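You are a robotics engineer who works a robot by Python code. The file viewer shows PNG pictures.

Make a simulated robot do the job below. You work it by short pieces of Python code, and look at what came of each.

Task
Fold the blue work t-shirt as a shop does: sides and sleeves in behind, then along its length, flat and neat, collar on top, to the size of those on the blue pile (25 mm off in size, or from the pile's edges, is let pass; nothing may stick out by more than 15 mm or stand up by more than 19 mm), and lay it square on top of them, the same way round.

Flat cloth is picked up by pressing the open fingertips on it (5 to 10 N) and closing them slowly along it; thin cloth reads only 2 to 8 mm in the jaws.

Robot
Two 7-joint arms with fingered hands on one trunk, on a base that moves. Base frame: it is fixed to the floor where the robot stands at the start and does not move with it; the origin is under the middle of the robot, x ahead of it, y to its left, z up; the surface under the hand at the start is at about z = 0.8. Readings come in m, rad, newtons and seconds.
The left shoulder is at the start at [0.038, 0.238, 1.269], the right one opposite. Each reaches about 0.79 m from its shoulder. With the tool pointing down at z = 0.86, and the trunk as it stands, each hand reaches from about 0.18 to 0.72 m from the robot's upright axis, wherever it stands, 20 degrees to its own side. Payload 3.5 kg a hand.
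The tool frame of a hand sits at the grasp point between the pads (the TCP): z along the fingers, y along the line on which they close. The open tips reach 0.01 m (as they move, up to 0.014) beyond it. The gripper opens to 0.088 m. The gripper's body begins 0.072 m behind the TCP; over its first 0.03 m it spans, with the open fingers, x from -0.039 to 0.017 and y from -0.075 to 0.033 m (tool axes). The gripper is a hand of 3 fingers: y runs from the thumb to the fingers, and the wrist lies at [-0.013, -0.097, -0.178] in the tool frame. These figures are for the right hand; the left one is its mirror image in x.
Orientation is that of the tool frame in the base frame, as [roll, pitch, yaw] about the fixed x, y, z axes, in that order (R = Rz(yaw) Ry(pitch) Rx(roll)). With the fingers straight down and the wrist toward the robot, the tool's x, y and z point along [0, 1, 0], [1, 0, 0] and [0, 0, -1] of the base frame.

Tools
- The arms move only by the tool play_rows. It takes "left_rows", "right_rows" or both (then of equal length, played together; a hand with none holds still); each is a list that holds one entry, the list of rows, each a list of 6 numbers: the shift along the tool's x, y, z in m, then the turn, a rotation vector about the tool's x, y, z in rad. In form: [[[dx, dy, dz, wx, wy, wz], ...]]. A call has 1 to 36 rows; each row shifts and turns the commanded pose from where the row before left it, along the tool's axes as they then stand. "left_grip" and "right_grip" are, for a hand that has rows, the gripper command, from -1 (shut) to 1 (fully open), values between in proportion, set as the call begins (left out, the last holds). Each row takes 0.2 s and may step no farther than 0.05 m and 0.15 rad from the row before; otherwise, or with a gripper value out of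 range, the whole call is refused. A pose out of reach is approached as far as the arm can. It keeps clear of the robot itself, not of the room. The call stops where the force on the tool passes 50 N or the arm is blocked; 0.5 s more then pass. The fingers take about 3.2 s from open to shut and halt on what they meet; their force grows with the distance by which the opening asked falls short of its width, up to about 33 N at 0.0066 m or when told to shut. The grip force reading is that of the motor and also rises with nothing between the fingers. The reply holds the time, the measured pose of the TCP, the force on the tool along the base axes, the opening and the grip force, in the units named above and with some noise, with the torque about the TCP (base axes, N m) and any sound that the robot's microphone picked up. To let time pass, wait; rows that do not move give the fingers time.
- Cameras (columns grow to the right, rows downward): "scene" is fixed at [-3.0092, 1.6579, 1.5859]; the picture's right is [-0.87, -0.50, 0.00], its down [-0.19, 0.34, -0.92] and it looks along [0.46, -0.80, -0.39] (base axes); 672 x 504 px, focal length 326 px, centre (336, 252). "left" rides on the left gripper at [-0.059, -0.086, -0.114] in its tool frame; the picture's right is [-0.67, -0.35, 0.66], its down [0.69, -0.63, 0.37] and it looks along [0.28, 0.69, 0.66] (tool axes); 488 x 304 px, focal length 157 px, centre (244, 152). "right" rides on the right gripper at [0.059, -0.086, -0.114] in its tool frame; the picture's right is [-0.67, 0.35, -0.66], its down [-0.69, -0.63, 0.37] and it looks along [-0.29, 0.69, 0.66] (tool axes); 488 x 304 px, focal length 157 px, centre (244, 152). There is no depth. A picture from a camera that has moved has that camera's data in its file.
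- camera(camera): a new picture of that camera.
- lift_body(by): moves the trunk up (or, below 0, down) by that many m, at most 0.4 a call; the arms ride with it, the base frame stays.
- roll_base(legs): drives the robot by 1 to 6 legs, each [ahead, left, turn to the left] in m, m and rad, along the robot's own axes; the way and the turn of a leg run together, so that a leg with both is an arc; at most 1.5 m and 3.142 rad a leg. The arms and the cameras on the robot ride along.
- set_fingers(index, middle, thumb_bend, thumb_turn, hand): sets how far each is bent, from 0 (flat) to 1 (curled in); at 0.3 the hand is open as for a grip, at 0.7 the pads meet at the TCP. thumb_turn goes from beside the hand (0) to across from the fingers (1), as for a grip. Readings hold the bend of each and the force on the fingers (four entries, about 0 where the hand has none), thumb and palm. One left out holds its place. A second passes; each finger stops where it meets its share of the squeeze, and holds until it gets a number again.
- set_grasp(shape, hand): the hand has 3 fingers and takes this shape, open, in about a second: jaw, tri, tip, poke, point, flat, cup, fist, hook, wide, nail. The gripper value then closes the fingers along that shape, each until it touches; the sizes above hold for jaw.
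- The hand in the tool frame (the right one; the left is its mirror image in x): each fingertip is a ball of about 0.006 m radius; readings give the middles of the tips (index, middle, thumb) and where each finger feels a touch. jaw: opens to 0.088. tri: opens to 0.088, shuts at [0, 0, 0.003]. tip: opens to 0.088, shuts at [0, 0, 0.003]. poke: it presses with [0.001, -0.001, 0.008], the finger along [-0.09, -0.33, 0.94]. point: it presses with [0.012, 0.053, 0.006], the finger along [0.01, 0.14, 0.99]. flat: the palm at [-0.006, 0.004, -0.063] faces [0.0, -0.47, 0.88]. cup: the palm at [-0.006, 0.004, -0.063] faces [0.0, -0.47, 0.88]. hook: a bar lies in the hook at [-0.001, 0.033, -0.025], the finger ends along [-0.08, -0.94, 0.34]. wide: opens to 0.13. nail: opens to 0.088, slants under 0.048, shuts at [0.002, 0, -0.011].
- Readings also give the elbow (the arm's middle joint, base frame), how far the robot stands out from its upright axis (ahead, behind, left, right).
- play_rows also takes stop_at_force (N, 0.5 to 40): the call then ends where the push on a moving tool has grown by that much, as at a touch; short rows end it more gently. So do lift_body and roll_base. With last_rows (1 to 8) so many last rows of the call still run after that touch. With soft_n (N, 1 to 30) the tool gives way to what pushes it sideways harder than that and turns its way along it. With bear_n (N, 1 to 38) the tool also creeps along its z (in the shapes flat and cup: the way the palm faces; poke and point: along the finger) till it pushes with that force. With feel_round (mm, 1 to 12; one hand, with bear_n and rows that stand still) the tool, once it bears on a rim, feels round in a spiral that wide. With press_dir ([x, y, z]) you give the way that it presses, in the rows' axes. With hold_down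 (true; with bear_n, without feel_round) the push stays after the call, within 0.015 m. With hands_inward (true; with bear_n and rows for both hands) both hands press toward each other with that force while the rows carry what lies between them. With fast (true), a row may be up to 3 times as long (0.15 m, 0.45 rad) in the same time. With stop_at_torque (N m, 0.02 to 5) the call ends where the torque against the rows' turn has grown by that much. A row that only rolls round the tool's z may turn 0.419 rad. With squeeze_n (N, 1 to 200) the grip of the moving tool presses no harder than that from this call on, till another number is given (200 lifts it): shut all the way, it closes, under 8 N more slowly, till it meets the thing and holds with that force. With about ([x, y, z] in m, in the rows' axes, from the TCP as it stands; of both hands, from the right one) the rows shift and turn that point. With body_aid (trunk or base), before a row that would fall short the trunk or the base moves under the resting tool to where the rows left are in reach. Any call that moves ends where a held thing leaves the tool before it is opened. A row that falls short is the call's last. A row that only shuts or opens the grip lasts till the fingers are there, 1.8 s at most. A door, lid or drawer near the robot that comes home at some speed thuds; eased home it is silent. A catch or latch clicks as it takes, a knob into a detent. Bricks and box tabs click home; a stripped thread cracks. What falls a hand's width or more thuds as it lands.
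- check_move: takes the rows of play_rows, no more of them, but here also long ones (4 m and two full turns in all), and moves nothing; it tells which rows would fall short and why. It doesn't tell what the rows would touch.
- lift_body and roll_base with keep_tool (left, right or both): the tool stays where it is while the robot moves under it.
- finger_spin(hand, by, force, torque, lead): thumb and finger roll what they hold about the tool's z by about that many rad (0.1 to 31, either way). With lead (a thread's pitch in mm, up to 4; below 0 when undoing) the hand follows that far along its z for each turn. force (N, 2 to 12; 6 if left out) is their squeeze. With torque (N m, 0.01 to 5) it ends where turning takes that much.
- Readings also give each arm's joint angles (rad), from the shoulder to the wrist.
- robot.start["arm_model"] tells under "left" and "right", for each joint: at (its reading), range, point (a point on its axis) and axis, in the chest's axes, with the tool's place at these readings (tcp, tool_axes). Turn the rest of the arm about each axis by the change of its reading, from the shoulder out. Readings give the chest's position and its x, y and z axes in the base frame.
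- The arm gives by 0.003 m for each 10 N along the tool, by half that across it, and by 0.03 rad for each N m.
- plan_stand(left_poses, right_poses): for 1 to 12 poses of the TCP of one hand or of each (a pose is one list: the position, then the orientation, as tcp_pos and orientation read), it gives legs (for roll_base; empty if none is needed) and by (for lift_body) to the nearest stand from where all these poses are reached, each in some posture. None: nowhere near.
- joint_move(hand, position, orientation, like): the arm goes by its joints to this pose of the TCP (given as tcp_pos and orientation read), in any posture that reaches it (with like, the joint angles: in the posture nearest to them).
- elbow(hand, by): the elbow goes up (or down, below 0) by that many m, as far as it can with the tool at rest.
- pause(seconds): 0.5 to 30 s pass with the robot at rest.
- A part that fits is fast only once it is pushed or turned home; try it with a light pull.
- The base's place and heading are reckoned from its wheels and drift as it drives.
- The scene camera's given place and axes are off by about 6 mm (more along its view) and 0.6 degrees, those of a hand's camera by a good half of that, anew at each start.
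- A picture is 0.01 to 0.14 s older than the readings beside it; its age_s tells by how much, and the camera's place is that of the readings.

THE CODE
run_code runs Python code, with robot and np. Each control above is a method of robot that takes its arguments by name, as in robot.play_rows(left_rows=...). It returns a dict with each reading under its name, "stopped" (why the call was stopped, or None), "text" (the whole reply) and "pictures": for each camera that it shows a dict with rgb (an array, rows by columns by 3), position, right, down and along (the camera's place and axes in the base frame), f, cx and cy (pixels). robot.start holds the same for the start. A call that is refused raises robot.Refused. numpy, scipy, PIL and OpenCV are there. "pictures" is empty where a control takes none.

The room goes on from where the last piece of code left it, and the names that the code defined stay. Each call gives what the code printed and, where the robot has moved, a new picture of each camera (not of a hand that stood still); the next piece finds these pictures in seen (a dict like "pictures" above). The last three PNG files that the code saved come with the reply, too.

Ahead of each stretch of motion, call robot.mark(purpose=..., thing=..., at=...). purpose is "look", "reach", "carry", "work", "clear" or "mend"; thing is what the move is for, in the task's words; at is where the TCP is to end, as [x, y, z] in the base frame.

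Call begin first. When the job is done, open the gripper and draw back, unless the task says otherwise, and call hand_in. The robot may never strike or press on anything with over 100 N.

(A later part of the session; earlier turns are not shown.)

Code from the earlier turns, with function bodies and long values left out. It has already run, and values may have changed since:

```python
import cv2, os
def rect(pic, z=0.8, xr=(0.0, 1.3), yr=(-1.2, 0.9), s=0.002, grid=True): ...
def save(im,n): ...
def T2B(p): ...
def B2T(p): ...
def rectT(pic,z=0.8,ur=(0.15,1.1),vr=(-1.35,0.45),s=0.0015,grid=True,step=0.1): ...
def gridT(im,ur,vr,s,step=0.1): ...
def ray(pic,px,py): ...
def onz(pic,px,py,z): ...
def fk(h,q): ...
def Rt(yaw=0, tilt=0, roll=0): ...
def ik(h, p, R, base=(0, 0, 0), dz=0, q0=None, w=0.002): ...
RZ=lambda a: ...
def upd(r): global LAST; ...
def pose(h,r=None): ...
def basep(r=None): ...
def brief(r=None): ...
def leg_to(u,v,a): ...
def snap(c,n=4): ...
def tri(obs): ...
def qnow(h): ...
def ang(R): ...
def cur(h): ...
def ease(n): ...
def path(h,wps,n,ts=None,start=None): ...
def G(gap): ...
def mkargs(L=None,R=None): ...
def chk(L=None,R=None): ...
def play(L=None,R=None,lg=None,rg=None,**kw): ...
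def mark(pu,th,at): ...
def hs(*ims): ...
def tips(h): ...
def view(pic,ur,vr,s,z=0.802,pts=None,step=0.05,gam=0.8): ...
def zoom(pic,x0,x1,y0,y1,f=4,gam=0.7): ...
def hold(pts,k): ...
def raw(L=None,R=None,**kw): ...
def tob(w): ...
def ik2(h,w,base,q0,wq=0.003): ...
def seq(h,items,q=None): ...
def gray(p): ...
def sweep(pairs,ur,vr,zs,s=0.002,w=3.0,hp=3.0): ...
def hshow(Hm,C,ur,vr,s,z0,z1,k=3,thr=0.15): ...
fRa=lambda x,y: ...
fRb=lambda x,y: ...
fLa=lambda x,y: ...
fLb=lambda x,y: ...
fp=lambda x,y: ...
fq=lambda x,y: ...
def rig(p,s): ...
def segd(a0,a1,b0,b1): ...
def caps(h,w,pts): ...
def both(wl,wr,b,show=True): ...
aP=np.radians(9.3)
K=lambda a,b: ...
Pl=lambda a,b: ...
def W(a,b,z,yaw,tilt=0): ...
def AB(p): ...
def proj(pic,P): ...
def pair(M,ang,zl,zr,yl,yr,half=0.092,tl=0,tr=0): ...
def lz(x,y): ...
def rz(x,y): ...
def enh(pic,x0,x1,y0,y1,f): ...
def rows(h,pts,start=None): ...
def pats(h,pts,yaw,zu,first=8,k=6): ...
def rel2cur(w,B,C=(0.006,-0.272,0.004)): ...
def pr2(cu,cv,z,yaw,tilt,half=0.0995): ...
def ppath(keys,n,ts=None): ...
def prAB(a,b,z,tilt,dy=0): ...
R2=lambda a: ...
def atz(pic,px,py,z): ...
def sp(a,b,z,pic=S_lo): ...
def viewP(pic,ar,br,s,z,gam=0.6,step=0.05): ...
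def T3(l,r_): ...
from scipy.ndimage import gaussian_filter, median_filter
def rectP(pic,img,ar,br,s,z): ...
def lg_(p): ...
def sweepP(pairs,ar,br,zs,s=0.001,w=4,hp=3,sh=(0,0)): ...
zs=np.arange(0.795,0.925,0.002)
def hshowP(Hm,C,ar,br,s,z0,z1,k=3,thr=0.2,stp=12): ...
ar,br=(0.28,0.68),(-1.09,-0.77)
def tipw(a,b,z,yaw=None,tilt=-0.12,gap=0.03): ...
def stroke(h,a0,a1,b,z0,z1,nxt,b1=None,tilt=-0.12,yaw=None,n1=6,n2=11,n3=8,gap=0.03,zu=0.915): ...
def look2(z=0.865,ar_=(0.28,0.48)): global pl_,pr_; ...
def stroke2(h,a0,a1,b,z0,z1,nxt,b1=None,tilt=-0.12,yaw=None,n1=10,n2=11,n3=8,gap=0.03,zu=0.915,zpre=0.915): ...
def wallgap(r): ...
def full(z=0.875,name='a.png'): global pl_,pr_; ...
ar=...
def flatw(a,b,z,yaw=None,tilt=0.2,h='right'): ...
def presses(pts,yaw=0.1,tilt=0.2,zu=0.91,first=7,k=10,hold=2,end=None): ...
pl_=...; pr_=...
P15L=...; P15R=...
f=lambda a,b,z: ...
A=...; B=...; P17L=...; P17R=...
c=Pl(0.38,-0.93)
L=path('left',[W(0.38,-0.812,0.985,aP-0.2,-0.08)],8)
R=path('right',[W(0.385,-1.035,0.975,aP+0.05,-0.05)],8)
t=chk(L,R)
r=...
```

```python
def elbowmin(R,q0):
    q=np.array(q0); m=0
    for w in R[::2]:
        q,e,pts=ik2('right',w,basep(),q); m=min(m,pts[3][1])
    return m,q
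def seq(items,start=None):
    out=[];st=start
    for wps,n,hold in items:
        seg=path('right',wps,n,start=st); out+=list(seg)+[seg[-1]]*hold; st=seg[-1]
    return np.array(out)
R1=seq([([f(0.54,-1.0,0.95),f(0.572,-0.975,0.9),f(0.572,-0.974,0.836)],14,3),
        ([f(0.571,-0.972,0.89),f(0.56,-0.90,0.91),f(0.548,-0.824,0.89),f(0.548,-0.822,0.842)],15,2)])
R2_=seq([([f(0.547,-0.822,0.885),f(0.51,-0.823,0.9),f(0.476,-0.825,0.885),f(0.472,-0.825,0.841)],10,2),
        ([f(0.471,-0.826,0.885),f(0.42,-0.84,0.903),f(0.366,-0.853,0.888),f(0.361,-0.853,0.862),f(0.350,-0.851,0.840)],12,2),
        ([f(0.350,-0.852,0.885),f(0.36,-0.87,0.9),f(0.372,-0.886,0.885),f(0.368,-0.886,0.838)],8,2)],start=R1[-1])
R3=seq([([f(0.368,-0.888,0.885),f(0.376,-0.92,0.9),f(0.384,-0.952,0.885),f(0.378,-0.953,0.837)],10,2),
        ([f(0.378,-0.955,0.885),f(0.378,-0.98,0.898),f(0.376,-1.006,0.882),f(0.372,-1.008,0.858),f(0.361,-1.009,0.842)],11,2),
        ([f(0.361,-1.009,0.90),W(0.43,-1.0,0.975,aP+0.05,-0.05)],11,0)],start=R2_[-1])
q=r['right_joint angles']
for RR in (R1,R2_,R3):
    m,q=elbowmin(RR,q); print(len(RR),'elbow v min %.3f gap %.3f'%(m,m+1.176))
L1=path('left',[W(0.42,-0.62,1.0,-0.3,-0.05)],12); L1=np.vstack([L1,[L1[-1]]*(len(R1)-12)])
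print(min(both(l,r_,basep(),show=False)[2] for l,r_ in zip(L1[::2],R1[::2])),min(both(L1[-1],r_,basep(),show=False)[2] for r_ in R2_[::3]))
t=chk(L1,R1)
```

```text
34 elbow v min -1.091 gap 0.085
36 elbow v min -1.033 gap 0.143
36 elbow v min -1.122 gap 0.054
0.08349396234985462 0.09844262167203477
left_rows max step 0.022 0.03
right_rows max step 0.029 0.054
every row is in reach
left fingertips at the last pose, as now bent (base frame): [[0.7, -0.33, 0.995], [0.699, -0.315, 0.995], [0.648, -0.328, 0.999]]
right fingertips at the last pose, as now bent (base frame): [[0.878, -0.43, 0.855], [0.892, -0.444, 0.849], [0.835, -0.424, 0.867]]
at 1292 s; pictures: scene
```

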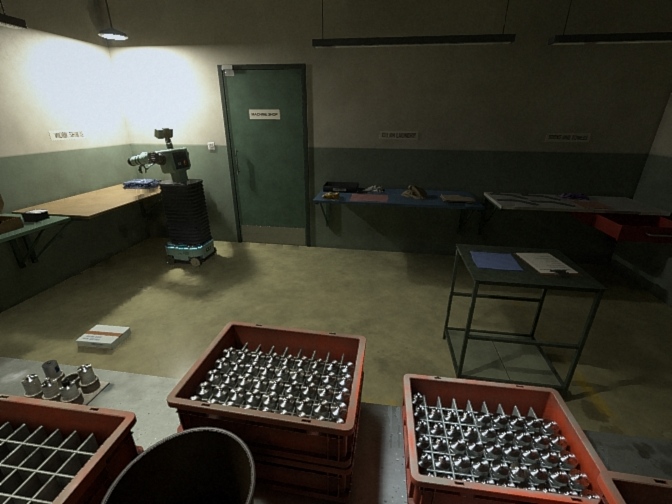

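```python
if 'short' not in t:
    c=Pl(0.465,-0.822); mark('work','the humps on the folded blue t-shirt',[c[0],c[1],0.817])
    r=play(L1,R1); wallgap(r)
    t=chk(None,R2_)
    if 'short' not in t and r['stopped'] is None:
        c=Pl(0.285,-0.886); mark('work','the collar of the folded blue t-shirt',[c[0],c[1],0.813])
        r=play(None,R2_); wallgap(r)
        m,q=elbowmin(R3,r['right_joint angles']); print('next gap',m+1.176)
        pl_=snap('left',2); save(zoom(pl_,230,488,0,200,4,0.6),'a.png')
```

```text
t 1299.3 stopped None base [ 0.001 -0.617 -0.004] chest z 1.1843
left [ 0.5149 -0.5439  0.9994] roll,tilt,yaw [ 0.    -0.054 -0.298] F [-0.2 -0.9  0.9] gap 0.0391 gf 0.1 ff [0.0, 0.1, 0.1, 0.0, 0.0, 0.0] elb [ 0.325 -0.244  1.131] q [1.237, 0.794, -0.944, 1.899, 1.443, -1.726, 1.496]
right [ 0.5957 -0.7298  0.8183] roll,tilt,yaw [0.003 0.206 0.106] F [-0.2 -2.   4.9] gap 0.0806 gf 0.1 ff [0.0, 0.1, 0.0, 0.0, 0.1, 0.0] elb [ 0.235 -0.93   0.953] q [0.66, 0.37, -0.586, 1.491, 0.435, -1.218, 1.044]
wall gap 0.245 []
right_rows max step 0.028 0.009
every row is in reach
right fingertips at the last pose, as now bent (base frame): [[0.754, -0.575, 0.85], [0.771, -0.588, 0.848], [0.711, -0.57, 0.862]]
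t 1307.1 stopped None base [ 0.001 -0.617 -0.004] chest z 1.1845
left [ 0.5149 -0.5444  0.9993] roll,tilt,yaw [ 0.    -0.054 -0.298] F [-1.6 -1.2  0. ] gap 0.0391 gf 0.0 ff [0.0, 0.0, 0.0, 0.0, 0.0, 0.1] elb [ 0.325 -0.246  1.131] q [1.237, 0.792, -0.944, 1.895, 1.442, -1.724, 1.492]
right [ 0.4274 -0.8223  0.8142] roll,tilt,yaw [-0.005  0.199  0.098] F [ 2.7 -1.1  2.6] gap 0.0 gf 0.1 ff [0.0, 0.0, 0.0, 0.1, 0.1, 0.0] elb [ 0.076 -1.026  0.931] q [0.112, 0.635, -0.476, 2.155, 0.417, -1.323, 1.077]
wall gap 0.155 []
next gap 0.05627060229251568
at 1307 s; pictures: scene, right, left, a.png
```

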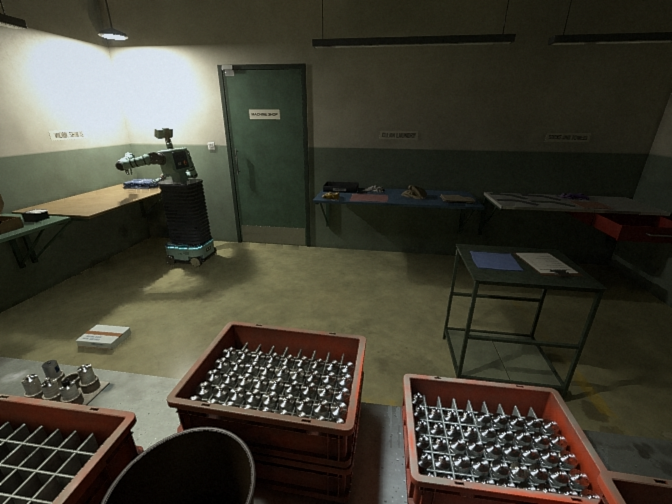

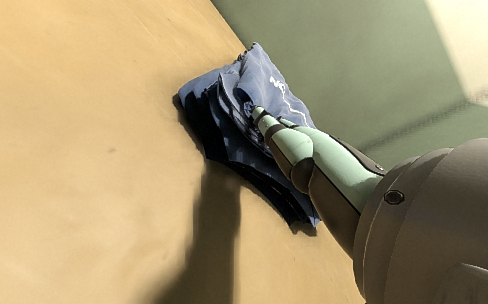

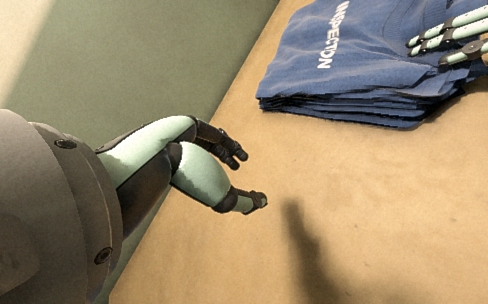

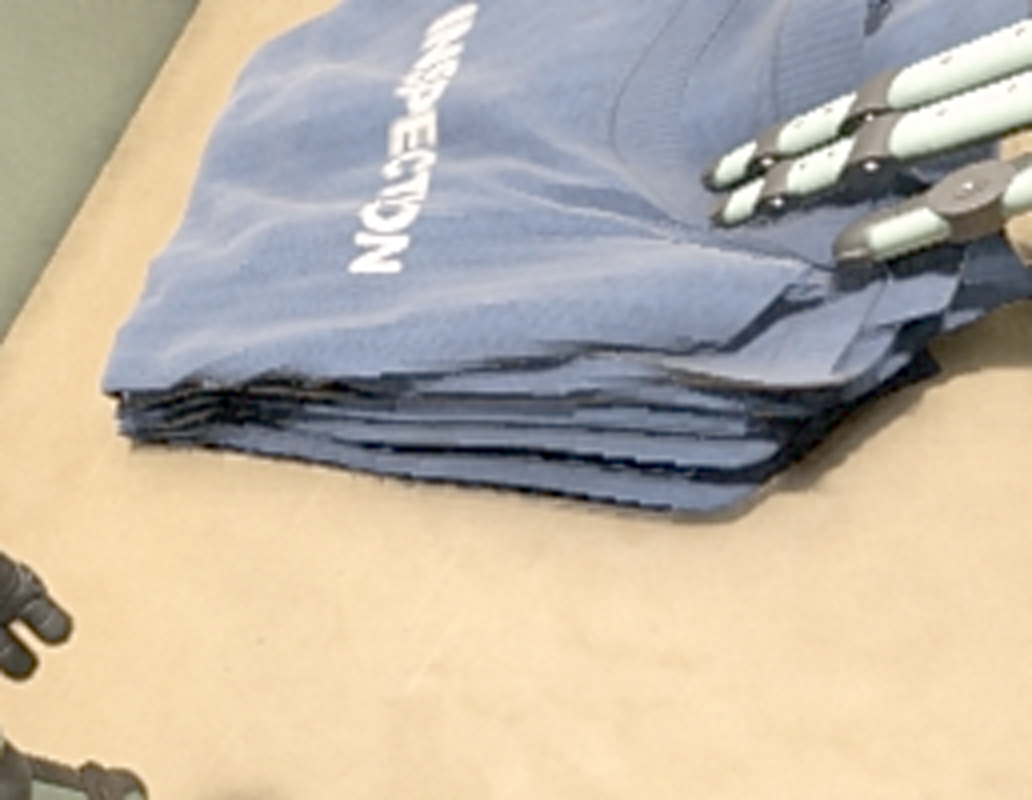

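```python
L3=np.vstack([[cur('left')]*25,path('left',[W(0.43,-0.765,0.99,aP-0.2,-0.08)],11)])
t=chk(L3,R3)
if 'short' not in t:
    c=Pl(0.278,-1.009); mark('work','the collar of the folded blue t-shirt',[c[0],c[1],0.817])
    r=play(L3,R3); wallgap(r); full(0.865); P19L,P19R=pl_,pr_
```

```text
left_rows max step 0.018 0.033
right_rows max step 0.03 0.051
every row is in reach
left fingertips at the last pose, as now bent (base frame): [[0.78, -0.444, 0.985], [0.776, -0.429, 0.985], [0.73, -0.455, 0.99]]
right fingertips at the last pose, as now bent (base frame): [[0.936, -0.598, 0.991], [0.953, -0.61, 0.986], [0.896, -0.596, 1.012]]
t 1315.6 stopped None base [ 0.001 -0.617 -0.004] chest z 1.1842
left [ 0.5482 -0.6852  0.9906] roll,tilt,yaw [ 0.003 -0.077 -0.039] F [ 1.8  0.7 -0.2] gap 0.0391 gf 0.0 ff [0.1, 0.0, 0.0, 0.0, 0.1, 0.1] elb [ 0.362 -0.401  1.145] q [1.477, 0.314, -1.086, 1.384, 1.395, -1.855, 1.834]
right [ 0.5865 -0.9177  0.9738] roll,tilt,yaw [ 0.    -0.049  0.206] F [-0.6 -2.   2.3] gap 0.0806 gf 0.1 ff [0.1, 0.1, 0.1, 0.0, 0.0, 0.1] elb [ 0.25  -1.065  1.079] q [0.846, 0.948, -0.431, 1.597, 1.438, -1.583, 0.794]
wall gap 0.115 []
at 1316 s; pictures: scene, right, left, a.png
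```

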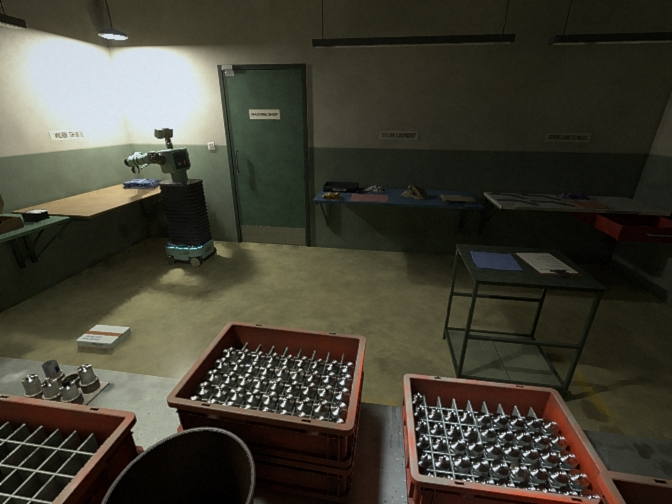

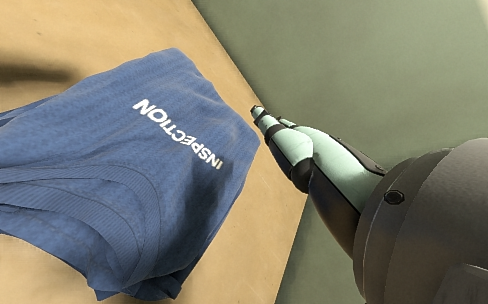

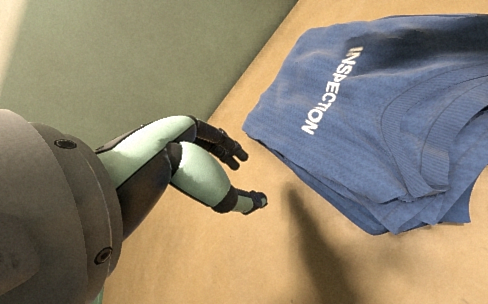

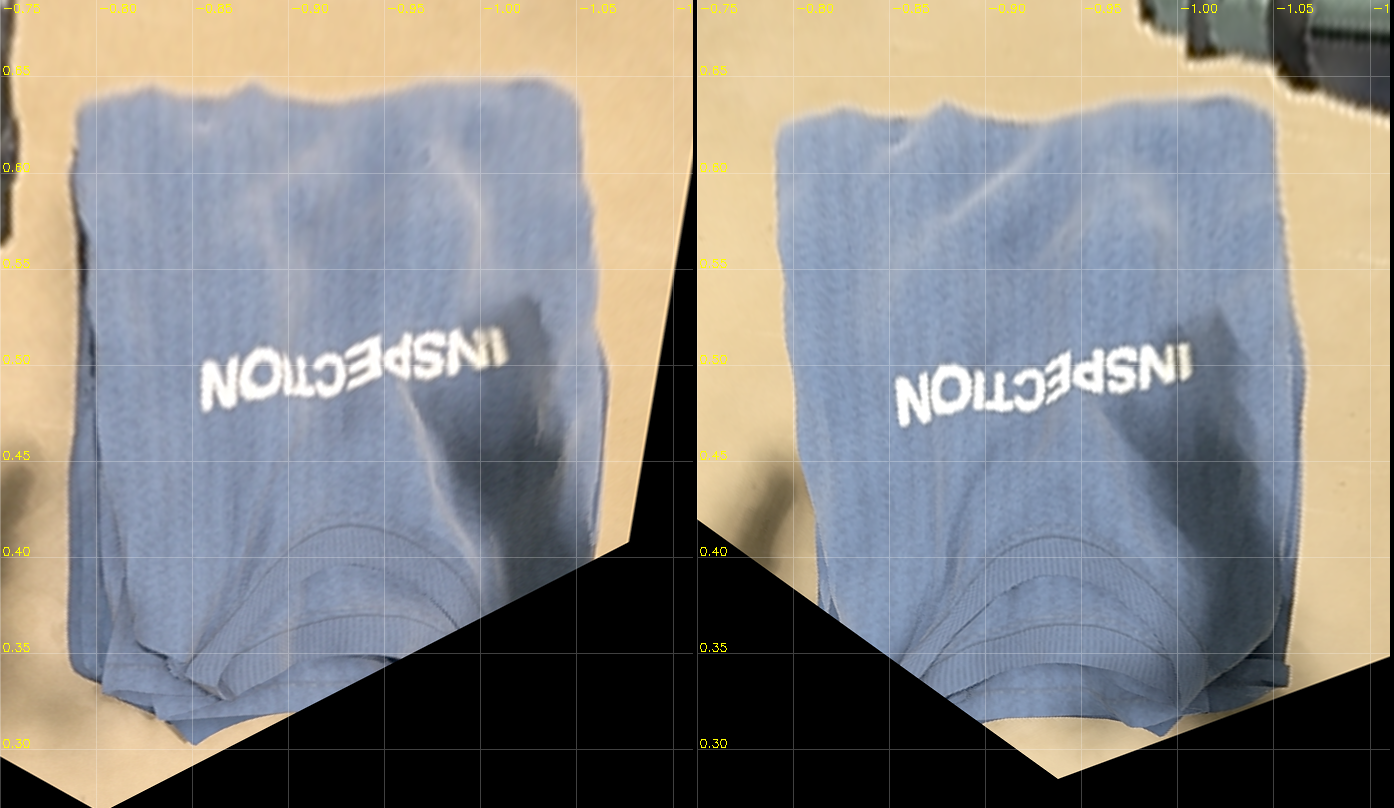

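```python
c=Pl(0.38,-0.93); mark('clear','the folded blue t-shirt on the pile',[c[0],c[1],0.98])
L=path('left',[W(0.38,-0.812,0.985,aP-0.2,-0.08)],8); R=path('right',[W(0.385,-1.035,0.975,aP+0.05,-0.05)],8); t=chk(L,R)
print(elbowmin(R,r['right_joint angles'])[0]+1.176)
if 'short' not in t:
    r=play(L,R); wallgap(r); full(0.865); P20L,P20R=pl_,pr_
    Hm,C=sweepP([(P19L,P20L),(P19R,P20R)],ar,br,zs); save(hshowP(Hm,C,ar,br,0.001,0.83,0.92),'b.png')
    sub=median_filter(Hm,7)[50:345,45:265]; print(np.percentile(sub,[2,25,50,75,95,99]).round(3))
    save(hs(zoom(pl_,220,488,10,250,3,0.6),zoom(pr_,0,268,10,250,3,0.6)),'c.png')
```

```text
left_rows max step 0.012 0.001
right_rows max step 0.01 0.001
every row is in reach
left fingertips at the last pose, as now bent (base frame): [[0.76, -0.51, 0.98], [0.756, -0.496, 0.98], [0.71, -0.521, 0.985]]
right fingertips at the last pose, as now bent (base frame): [[0.913, -0.651, 0.991], [0.931, -0.662, 0.987], [0.874, -0.648, 1.013]]
0.07936359610403487
t 1317.7 stopped None base [ 0.001 -0.617 -0.004] chest z 1.1842
left [ 0.5059 -0.7401  0.9851] roll,tilt,yaw [-0.003 -0.077 -0.04 ] F [-0.3  1.6 -0.8] gap 0.0391 gf 0.2 ff [0.0, 0.0, 0.1, 0.0, 0.0, 0.0] elb [ 0.357 -0.443  1.145] q [1.513, 0.182, -1.126, 1.375, 1.41, -1.923, 1.993]
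right [ 0.5467 -0.9592  0.9752] roll,tilt,yaw [ 0.002 -0.051  0.215] F [0.8 0.1 3.9] gap 0.0806 gf 0.1 ff [0.0, 0.0, 0.0, 0.0, 0.0, 0.1] elb [ 0.207 -1.101  1.086] q [0.695, 1.091, -0.34, 1.724, 1.518, -1.543, 0.752]
wall gap 0.075 []
[0.855 0.863 0.865 0.869 0.875 0.887]
at 1318 s; pictures: scene, right, left, a.png, b.png, c.png
```

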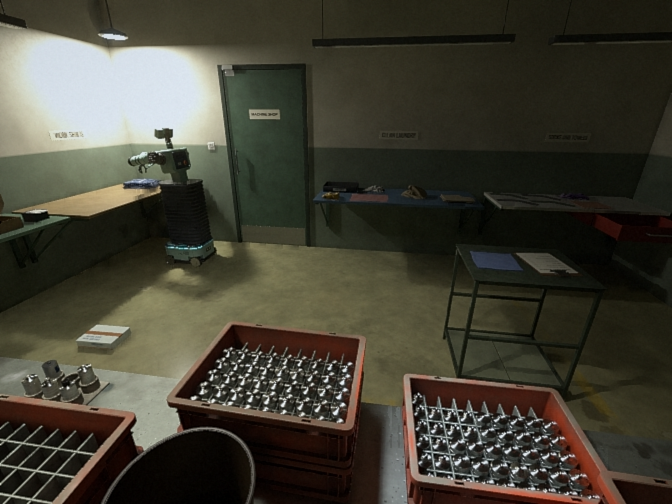

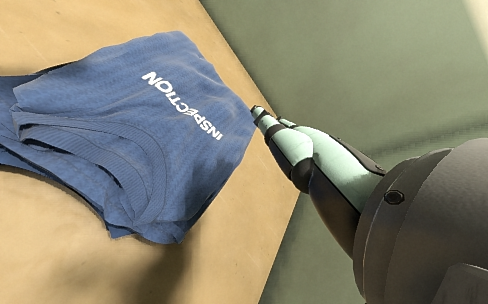

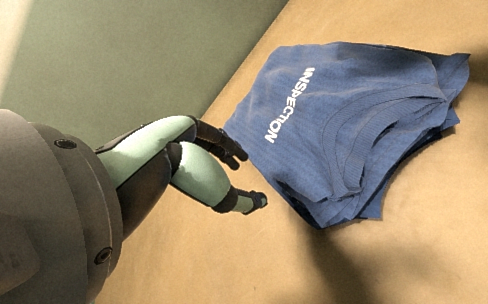

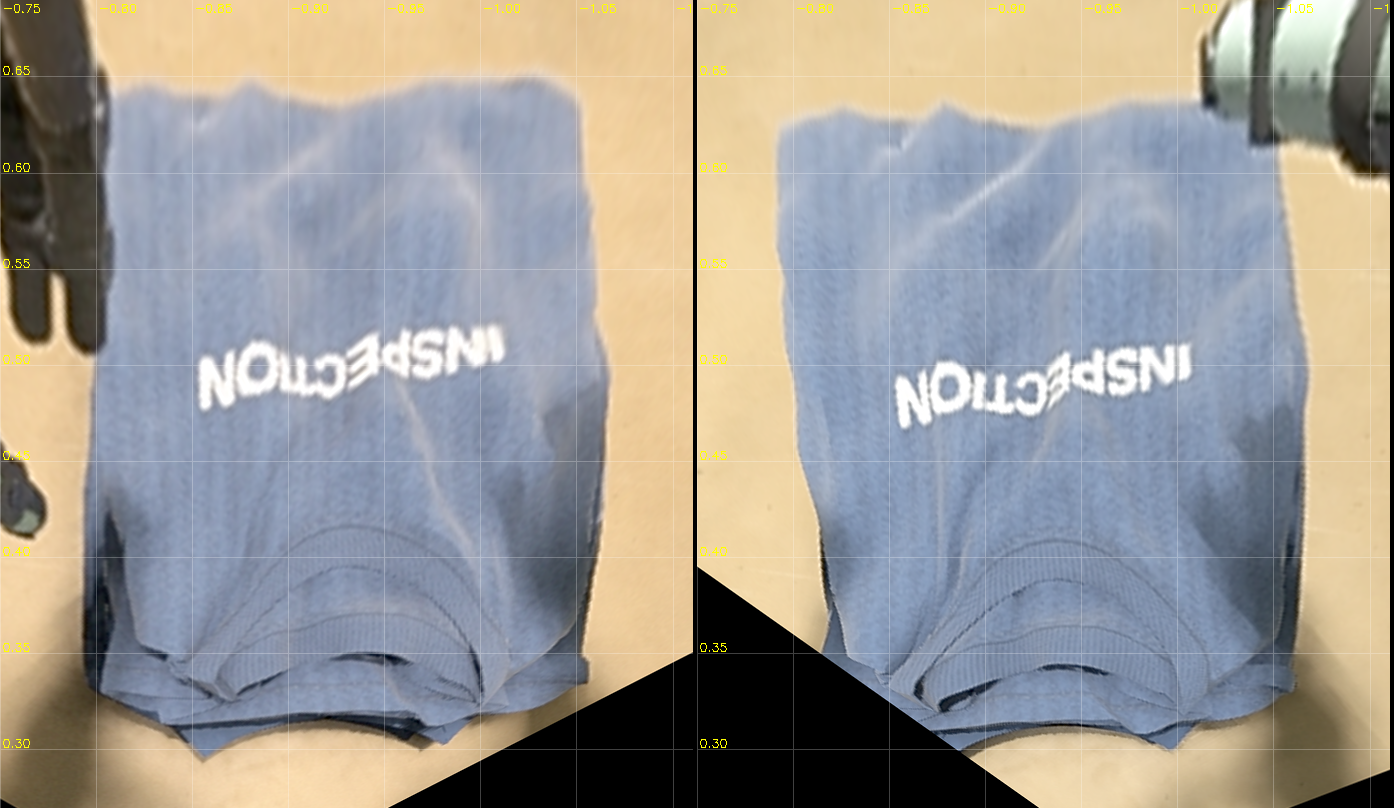

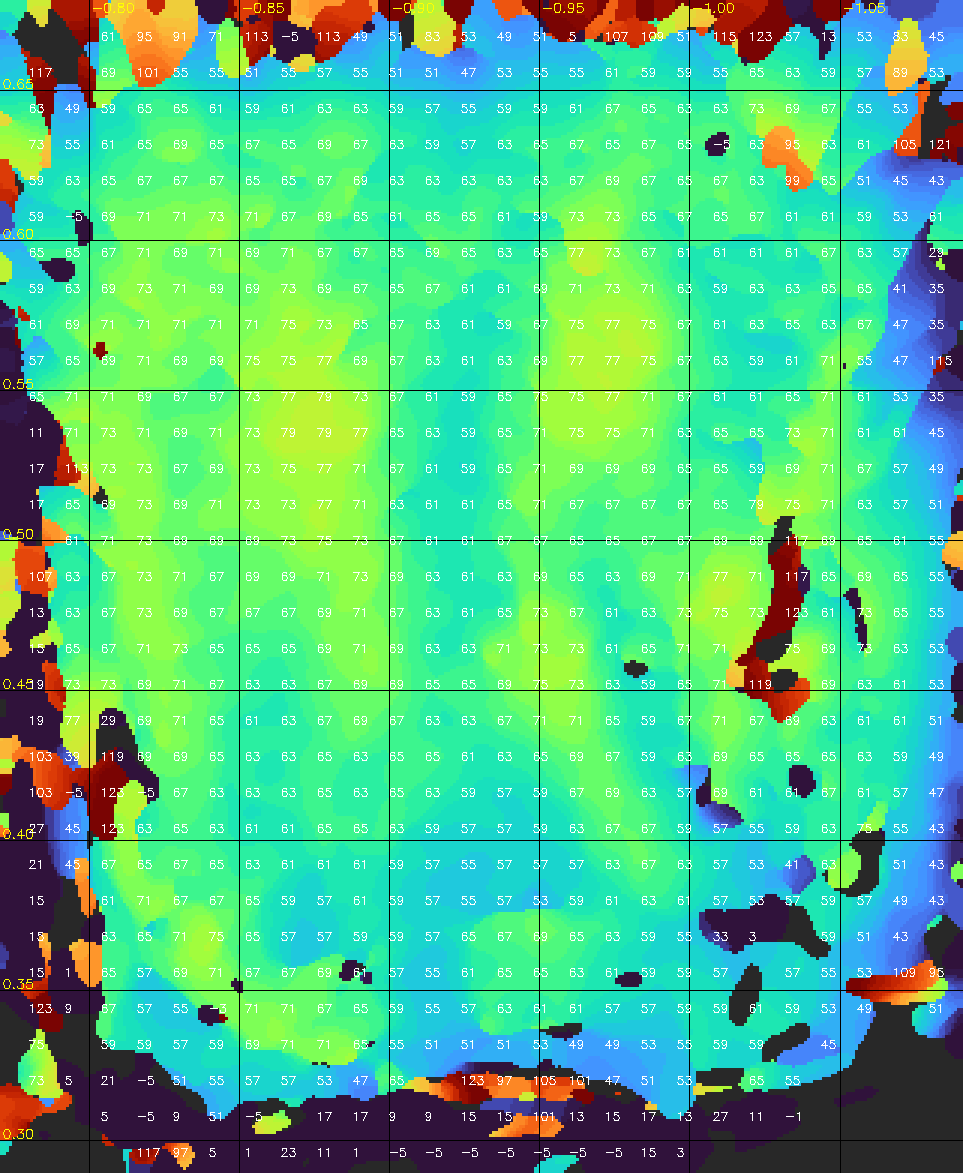

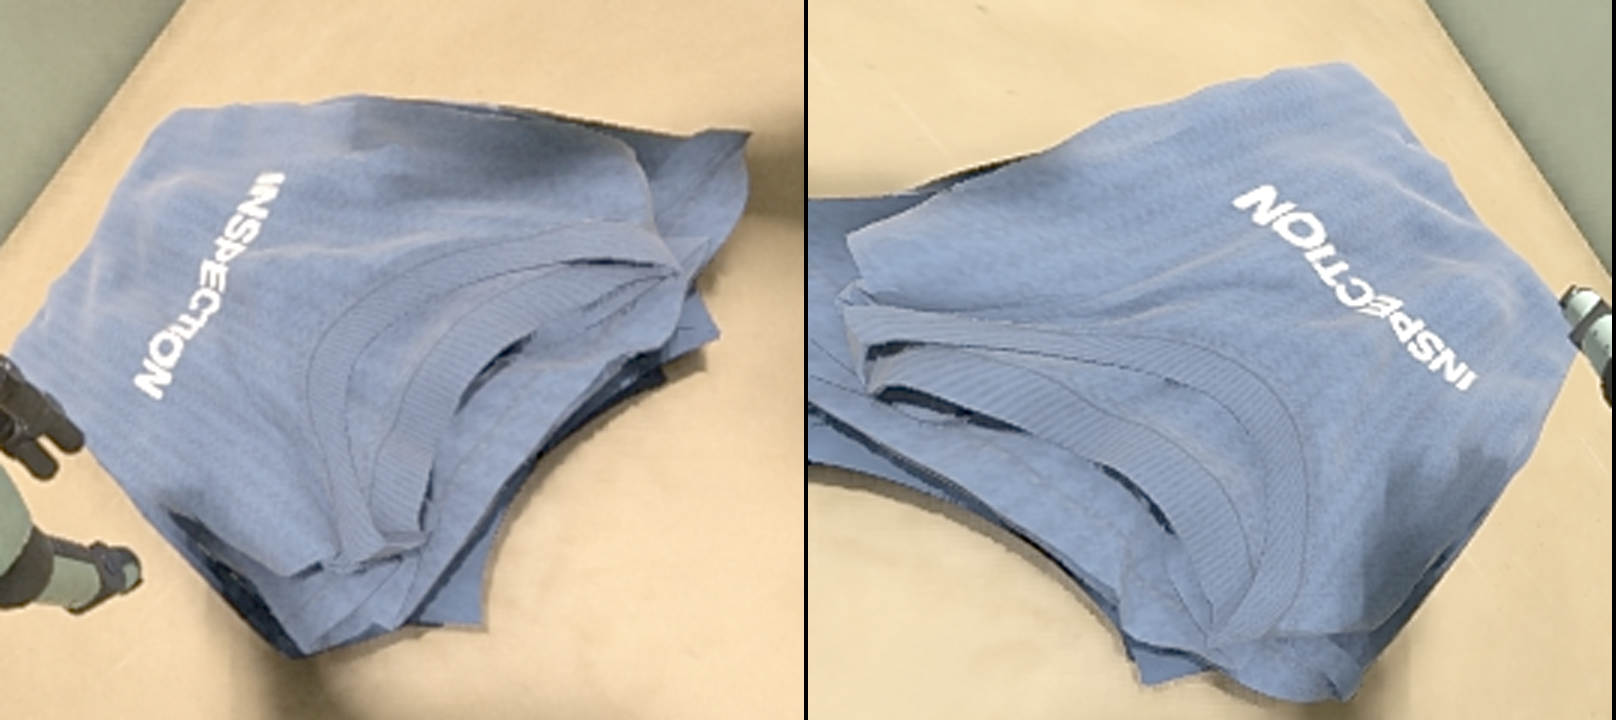

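```python
R1=seq([([f(0.49,-1.017,0.95),f(0.497,-1.015,0.9),f(0.497,-1.015,0.836)],13,3),
        ([f(0.498,-1.014,0.89),f(0.54,-0.995,0.905),f(0.584,-0.973,0.89),f(0.585,-0.972,0.830)],14,5)])
R2_=seq([([f(0.584,-0.97,0.89),f(0.57,-0.925,0.905),f(0.558,-0.878,0.89),f(0.558,-0.876,0.831)],14,5),
         ([f(0.558,-0.876,0.90),f(0.53,-0.93,0.96),W(0.43,-1.0,0.975,aP+0.05,-0.05)],16,0)],start=R1[-1])
q=r['right_joint angles']
for RR in (R1,R2_):
    m,q=elbowmin(RR,q); print(len(RR),'gap %.3f'%(m+1.176))
L1=path('left',[W(0.47,-0.62,0.97,-0.45,-0.05)],13); L1=np.vstack([L1,[L1[-1]]*(len(R1)-13)])
print(min(both(l,r_,basep(),show=False)[2] for l,r_ in zip(L1[::2],R1[::2])),min(both(L1[-1],r_,basep(),show=False)[2] for r_ in R2_[::3]))
t=chk(L1,R1)
if 'short' not in t:
    c=Pl(0.50,-0.972); mark('work','the ridges on the folded blue t-shirt',[c[0],c[1],0.805])
    r=play(L1,R1); wallgap(r)
    t=chk(None,R2_)
    if 'short' not in t and r['stopped'] is None:
        c=Pl(0.475,-0.876); mark('work','the ridges on the folded blue t-shirt',[c[0],c[1],0.806])
        r=play(None,R2_); wallgap(r)
        pl_=snap('left',4); pr_=snap('right',3); P21L,P21R=pl_,pr_
        save(zoom(pl_,230,488,0,200,5,0.6),'a.png')
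```

```text
35 gap 0.077
35 gap 0.128
0.08181938150572471 0.15660444946748958
left_rows max step 0.022 0.043
right_rows max step 0.026 0.062
every row is in reach
left fingertips at the last pose, as now bent (base frame): [[0.741, -0.309, 0.965], [0.743, -0.294, 0.965], [0.69, -0.299, 0.969]]
right fingertips at the last pose, as now bent (base frame): [[0.984, -0.542, 0.841], [1.001, -0.554, 0.839], [0.942, -0.536, 0.854]]
t 1325.6 stopped None base [ 0.001 -0.617 -0.004] chest z 1.1848
left [ 0.5628 -0.5353  0.9695] roll,tilt,yaw [-0.004 -0.056 -0.443] F [-0.9  0.   2.2] gap 0.0391 gf 0.0 ff [0.0, 0.0, 0.1, 0.0, 0.0, 0.0] elb [ 0.325 -0.253  1.115] q [1.197, 0.75, -0.932, 1.662, 1.395, -1.484, 1.075]
right [ 0.6565 -0.8712  0.8078] roll,tilt,yaw [0.002 0.215 0.104] F [-0.8 -1.   7.7] gap 0.0806 gf 0.0 ff [0.0, 0.0, 0.0, 0.0, 0.0, 0.0] elb [ 0.25  -0.982  0.989] q [0.721, 0.564, -0.487, 1.183, 0.686, -0.852, 0.621]
wall gap 0.195 []
right_rows max step 0.026 0.052
every row is in reach
right fingertips at the last pose, as now bent (base frame): [[0.938, -0.598, 0.99], [0.955, -0.61, 0.984], [0.898, -0.595, 1.011]]
t 1332.9 stopped None base [ 0.001 -0.617 -0.004] chest z 1.1842
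left [ 0.5633 -0.5358  0.9693] roll,tilt,yaw [-0.004 -0.056 -0.443] F [-1.1  0.7  1.8] gap 0.0391 gf 0.1 ff [0.0, 0.1, 0.0, 0.1, 0.0, 0.0] elb [ 0.325 -0.252  1.115] q [1.199, 0.752, -0.932, 1.665, 1.396, -1.487, 1.079]
right [ 0.5879 -0.917   0.9739] roll,tilt,yaw [ 0.003 -0.067  0.211] F [0.6 1.5 3. ] gap 0.0 gf 0.1 ff [0.1, 0.0, 0.1, 0.0, 0.0, 0.1] elb [ 0.255 -1.046  1.055] q [0.815, 0.836, -0.293, 1.571, 1.41, -1.723, 0.766]
wall gap 0.135 []
at 1333 s; pictures: scene, right, left, a.png
```

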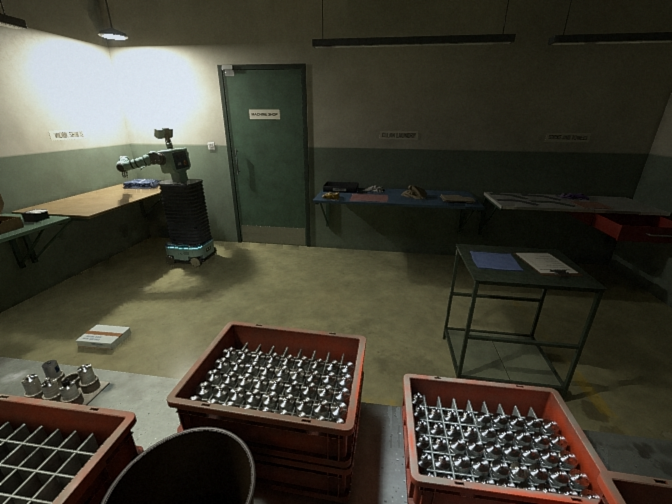

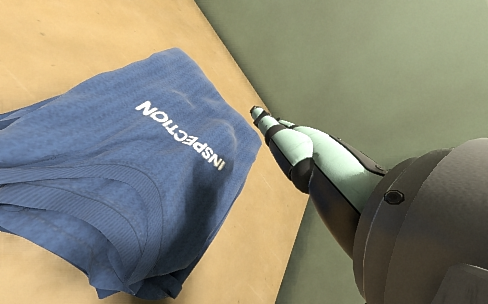

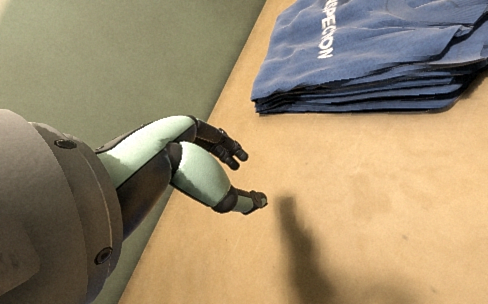

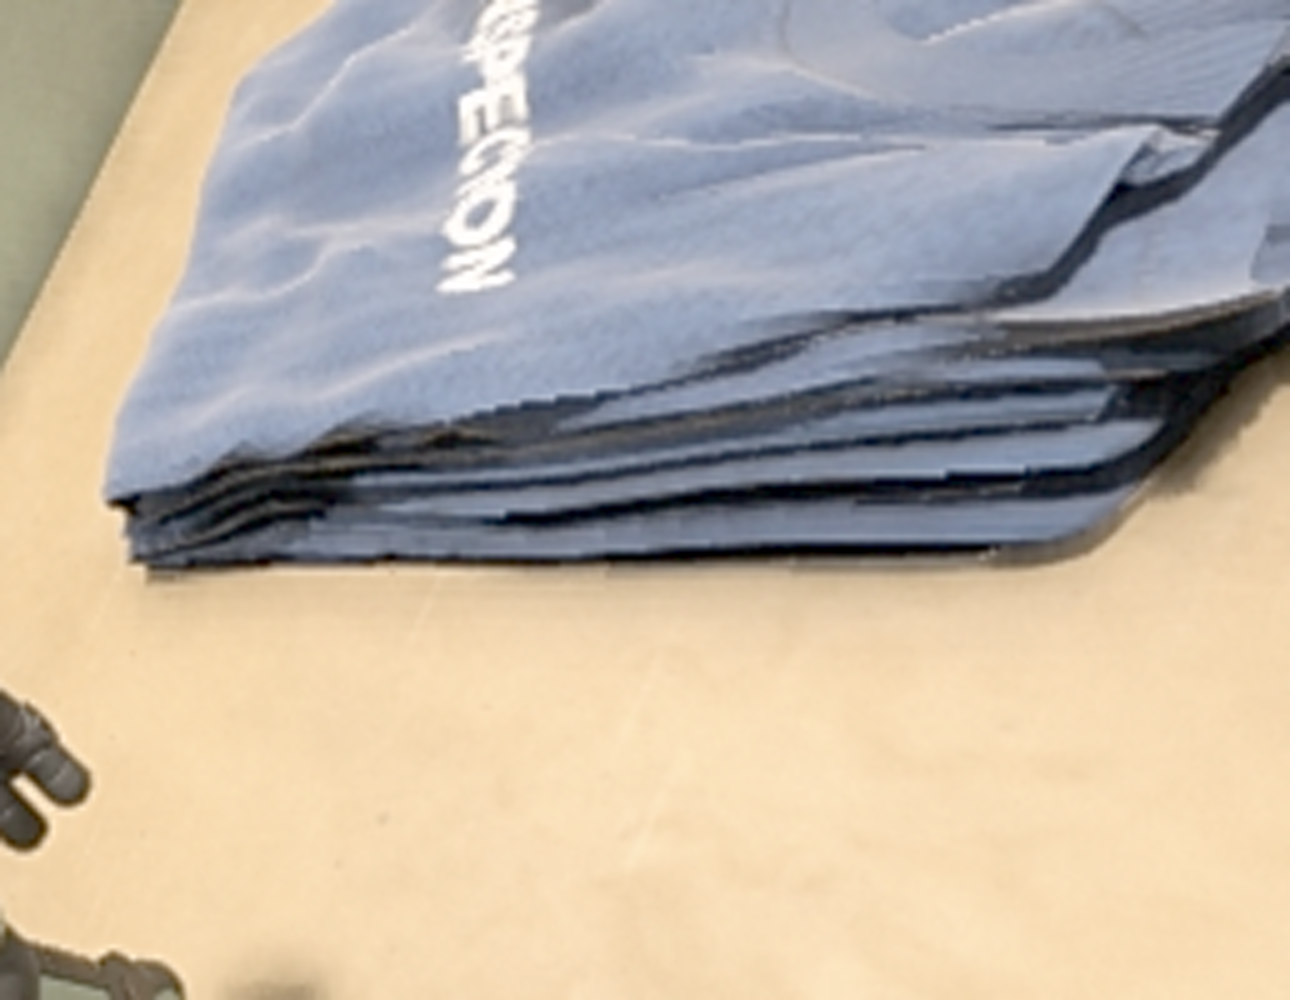

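```python
brief()
def sideP(pic,b,ar_,zr,s,gam=0.6):
    aa=np.arange(ar_[1],ar_[0],-s); zz_=np.arange(zr[1],zr[0],-s); Z_,A_=np.meshgrid(zz_,aa,indexing='ij')
    U=A_*np.cos(aP)-b*np.sin(aP); V=A_*np.sin(aP)+b*np.cos(aP)
    o=T2B(np.array([0.,0,0])); eu=T2B(np.array([1.,0,0]))-o; ev=T2B(np.array([0.,1,0]))-o; ez=T2B(np.array([0.,0,1]))-o
    D=o+U[...,None]*eu+V[...,None]*ev+Z_[...,None]*ez-np.array(pic['position']); d=D@np.array(pic['along'])
    X=pic['cx']+pic['f']*(D@np.array(pic['right']))/d; Y=pic['cy']+pic['f']*(D@np.array(pic['down']))/d
    im=cv2.remap((255*(pic['rgb']/255.)**gam).astype(np.uint8),X.astype(np.float32),Y.astype(np.float32),cv2.INTER_CUBIC); ov=im.copy()
    for a in np.arange(np.ceil(ar_[0]/0.02)*0.02,ar_[1],0.02):
        x=int((ar_[1]-a)/s); cv2.line(ov,(x,0),(x,im.shape[0]),(255,255,255),1)
        for o_ in (im,ov): cv2.putText(o_,'%.2f'%a,(x+2,12),0,0.4,(255,255,0),1)
    for z in np.arange(np.ceil(zr[0]/0.02)*0.02,zr[1],0.02):
        y=int((zr[1]-z)/s); cv2.line(ov,(0,y),(im.shape[1],y),(255,255,255),1)
        for o_ in (im,ov): cv2.putText(o_,'%.2f'%z,(2,y-2),0,0.4,(255,0,0),1)
    return cv2.addWeighted(im,0.75,ov,0.25,0)
save(sideP(P21L,-0.79,(0.29,0.68),(0.77,0.91),0.0003),'a.png')
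save(viewP(P21R,(0.27,0.69),(-1.11,-0.75),0.00052,0.865,0.7),'b.png')
```

```text
t 1332.9 stopped None base [ 0.001 -0.617 -0.004] chest z 1.1842
left [ 0.5633 -0.5358  0.9693] roll,tilt,yaw [-0.004 -0.056 -0.443] F [-1.1  0.7  1.8] gap 0.0391 gf 0.1 ff [0.0, 0.1, 0.0, 0.1, 0.0, 0.0] elb [ 0.325 -0.252  1.115] q [1.199, 0.752, -0.932, 1.665, 1.396, -1.487, 1.079]
right [ 0.5879 -0.917   0.9739] roll,tilt,yaw [ 0.003 -0.067  0.211] F [0.6 1.5 3. ] gap 0.0 gf 0.1 ff [0.1, 0.0, 0.1, 0.0, 0.0, 0.1] elb [ 0.255 -1.046  1.055] q [0.815, 0.836, -0.293, 1.571, 1.41, -1.723, 0.766]
at 1333 s; pictures: a.png, b.png
```

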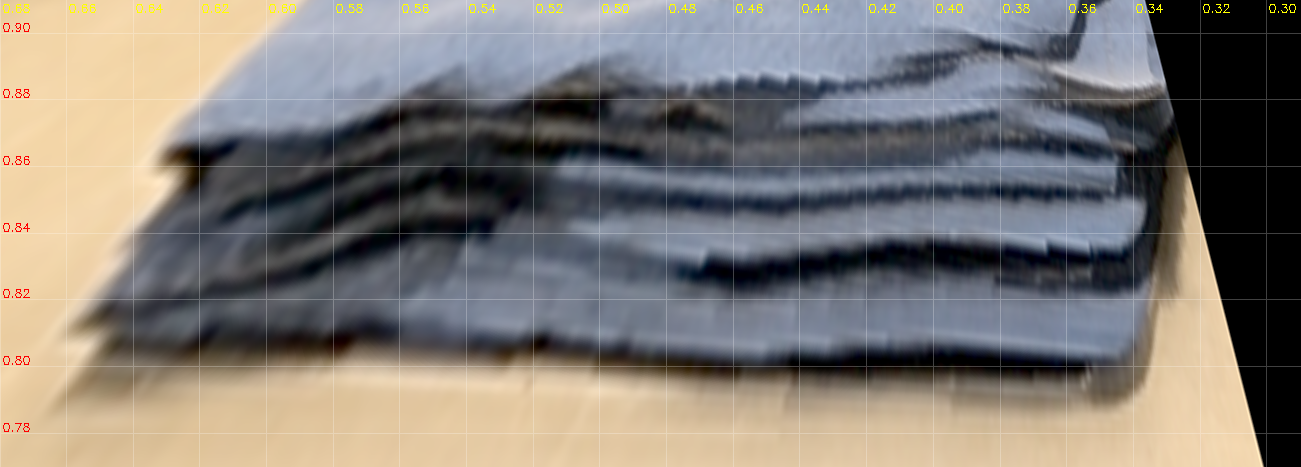

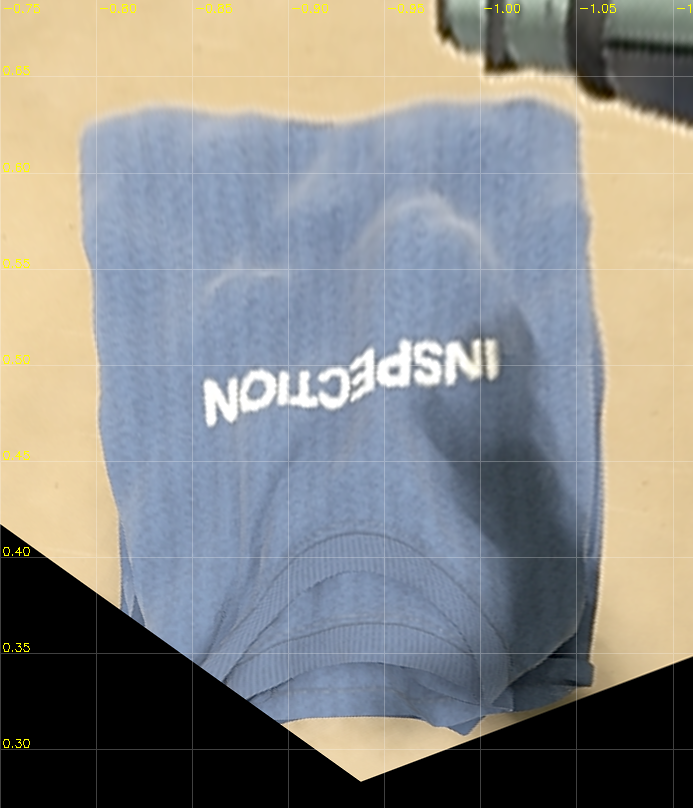

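```python
c=Pl(0.385,-0.96); mark('clear','the folded blue t-shirt on the pile',[c[0],c[1],0.985])
L=path('left',[W(0.41,-0.62,1.0,-0.35,-0.05)],9); R=path('right',[W(0.385,-0.958,0.985,aP+0.05,-0.06)],9); t=chk(L,R)
print(elbowmin(R,r['right_joint angles'])[0]+1.176)
if 'short' not in t:
    r=play(L,R,lg=0.088); wallgap(r); pl_=snap('left',4); pr_=snap('right',4); P22L,P22R=pl_,pr_
    Hm,C=sweepP([(P21R,P22R)],ar,br,zs); save(hshowP(Hm,C,ar,br,0.001,0.83,0.92),'b.png')
    save(viewP(P22R,(0.27,0.69),(-1.11,-0.75),0.00052,0.862,0.7),'a.png')
    save(sideP(P22L,-0.79,(0.27,0.68),(0.77,0.91),0.0003),'c.png')
```

```text
left_rows max step 0.01 0.014
right_rows max step 0.01 0.001
every row is in reach
left fingertips at the last pose, as now bent (base frame): [[0.69, -0.336, 0.996], [0.69, -0.321, 0.996], [0.638, -0.331, 0.999]]
right fingertips at the last pose, as now bent (base frame): [[0.876, -0.586, 1.0], [0.893, -0.597, 0.997], [0.835, -0.582, 1.021]]
0.11453895783343504
t 1335.4 stopped None base [ 0.001 -0.617 -0.004] chest z 1.1842
left [ 0.5055 -0.5452  0.9995] roll,tilt,yaw [ 0.003 -0.048 -0.353] F [ 0.4  0.  -0.4] gap 0.0832 gf 0.0 ff [0.0, 0.1, 0.1, 0.1, 0.1, 0.0] elb [ 0.323 -0.238  1.136] q [1.246, 0.826, -0.969, 1.941, 1.445, -1.679, 1.461]
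right [ 0.5347 -0.8835  0.9843] roll,tilt,yaw [-0.003 -0.058  0.21 ] F [ 1.6 -1.4  3.1] gap 0.0 gf 0.1 ff [0.1, 0.1, 0.0, 0.1, 0.0, 0.0] elb [ 0.234 -1.063  1.053] q [0.742, 0.901, -0.321, 1.861, 1.457, -1.82, 1.019]
wall gap 0.115 []
at 1335 s; pictures: scene, right, left, b.png, a.png, c.png
```

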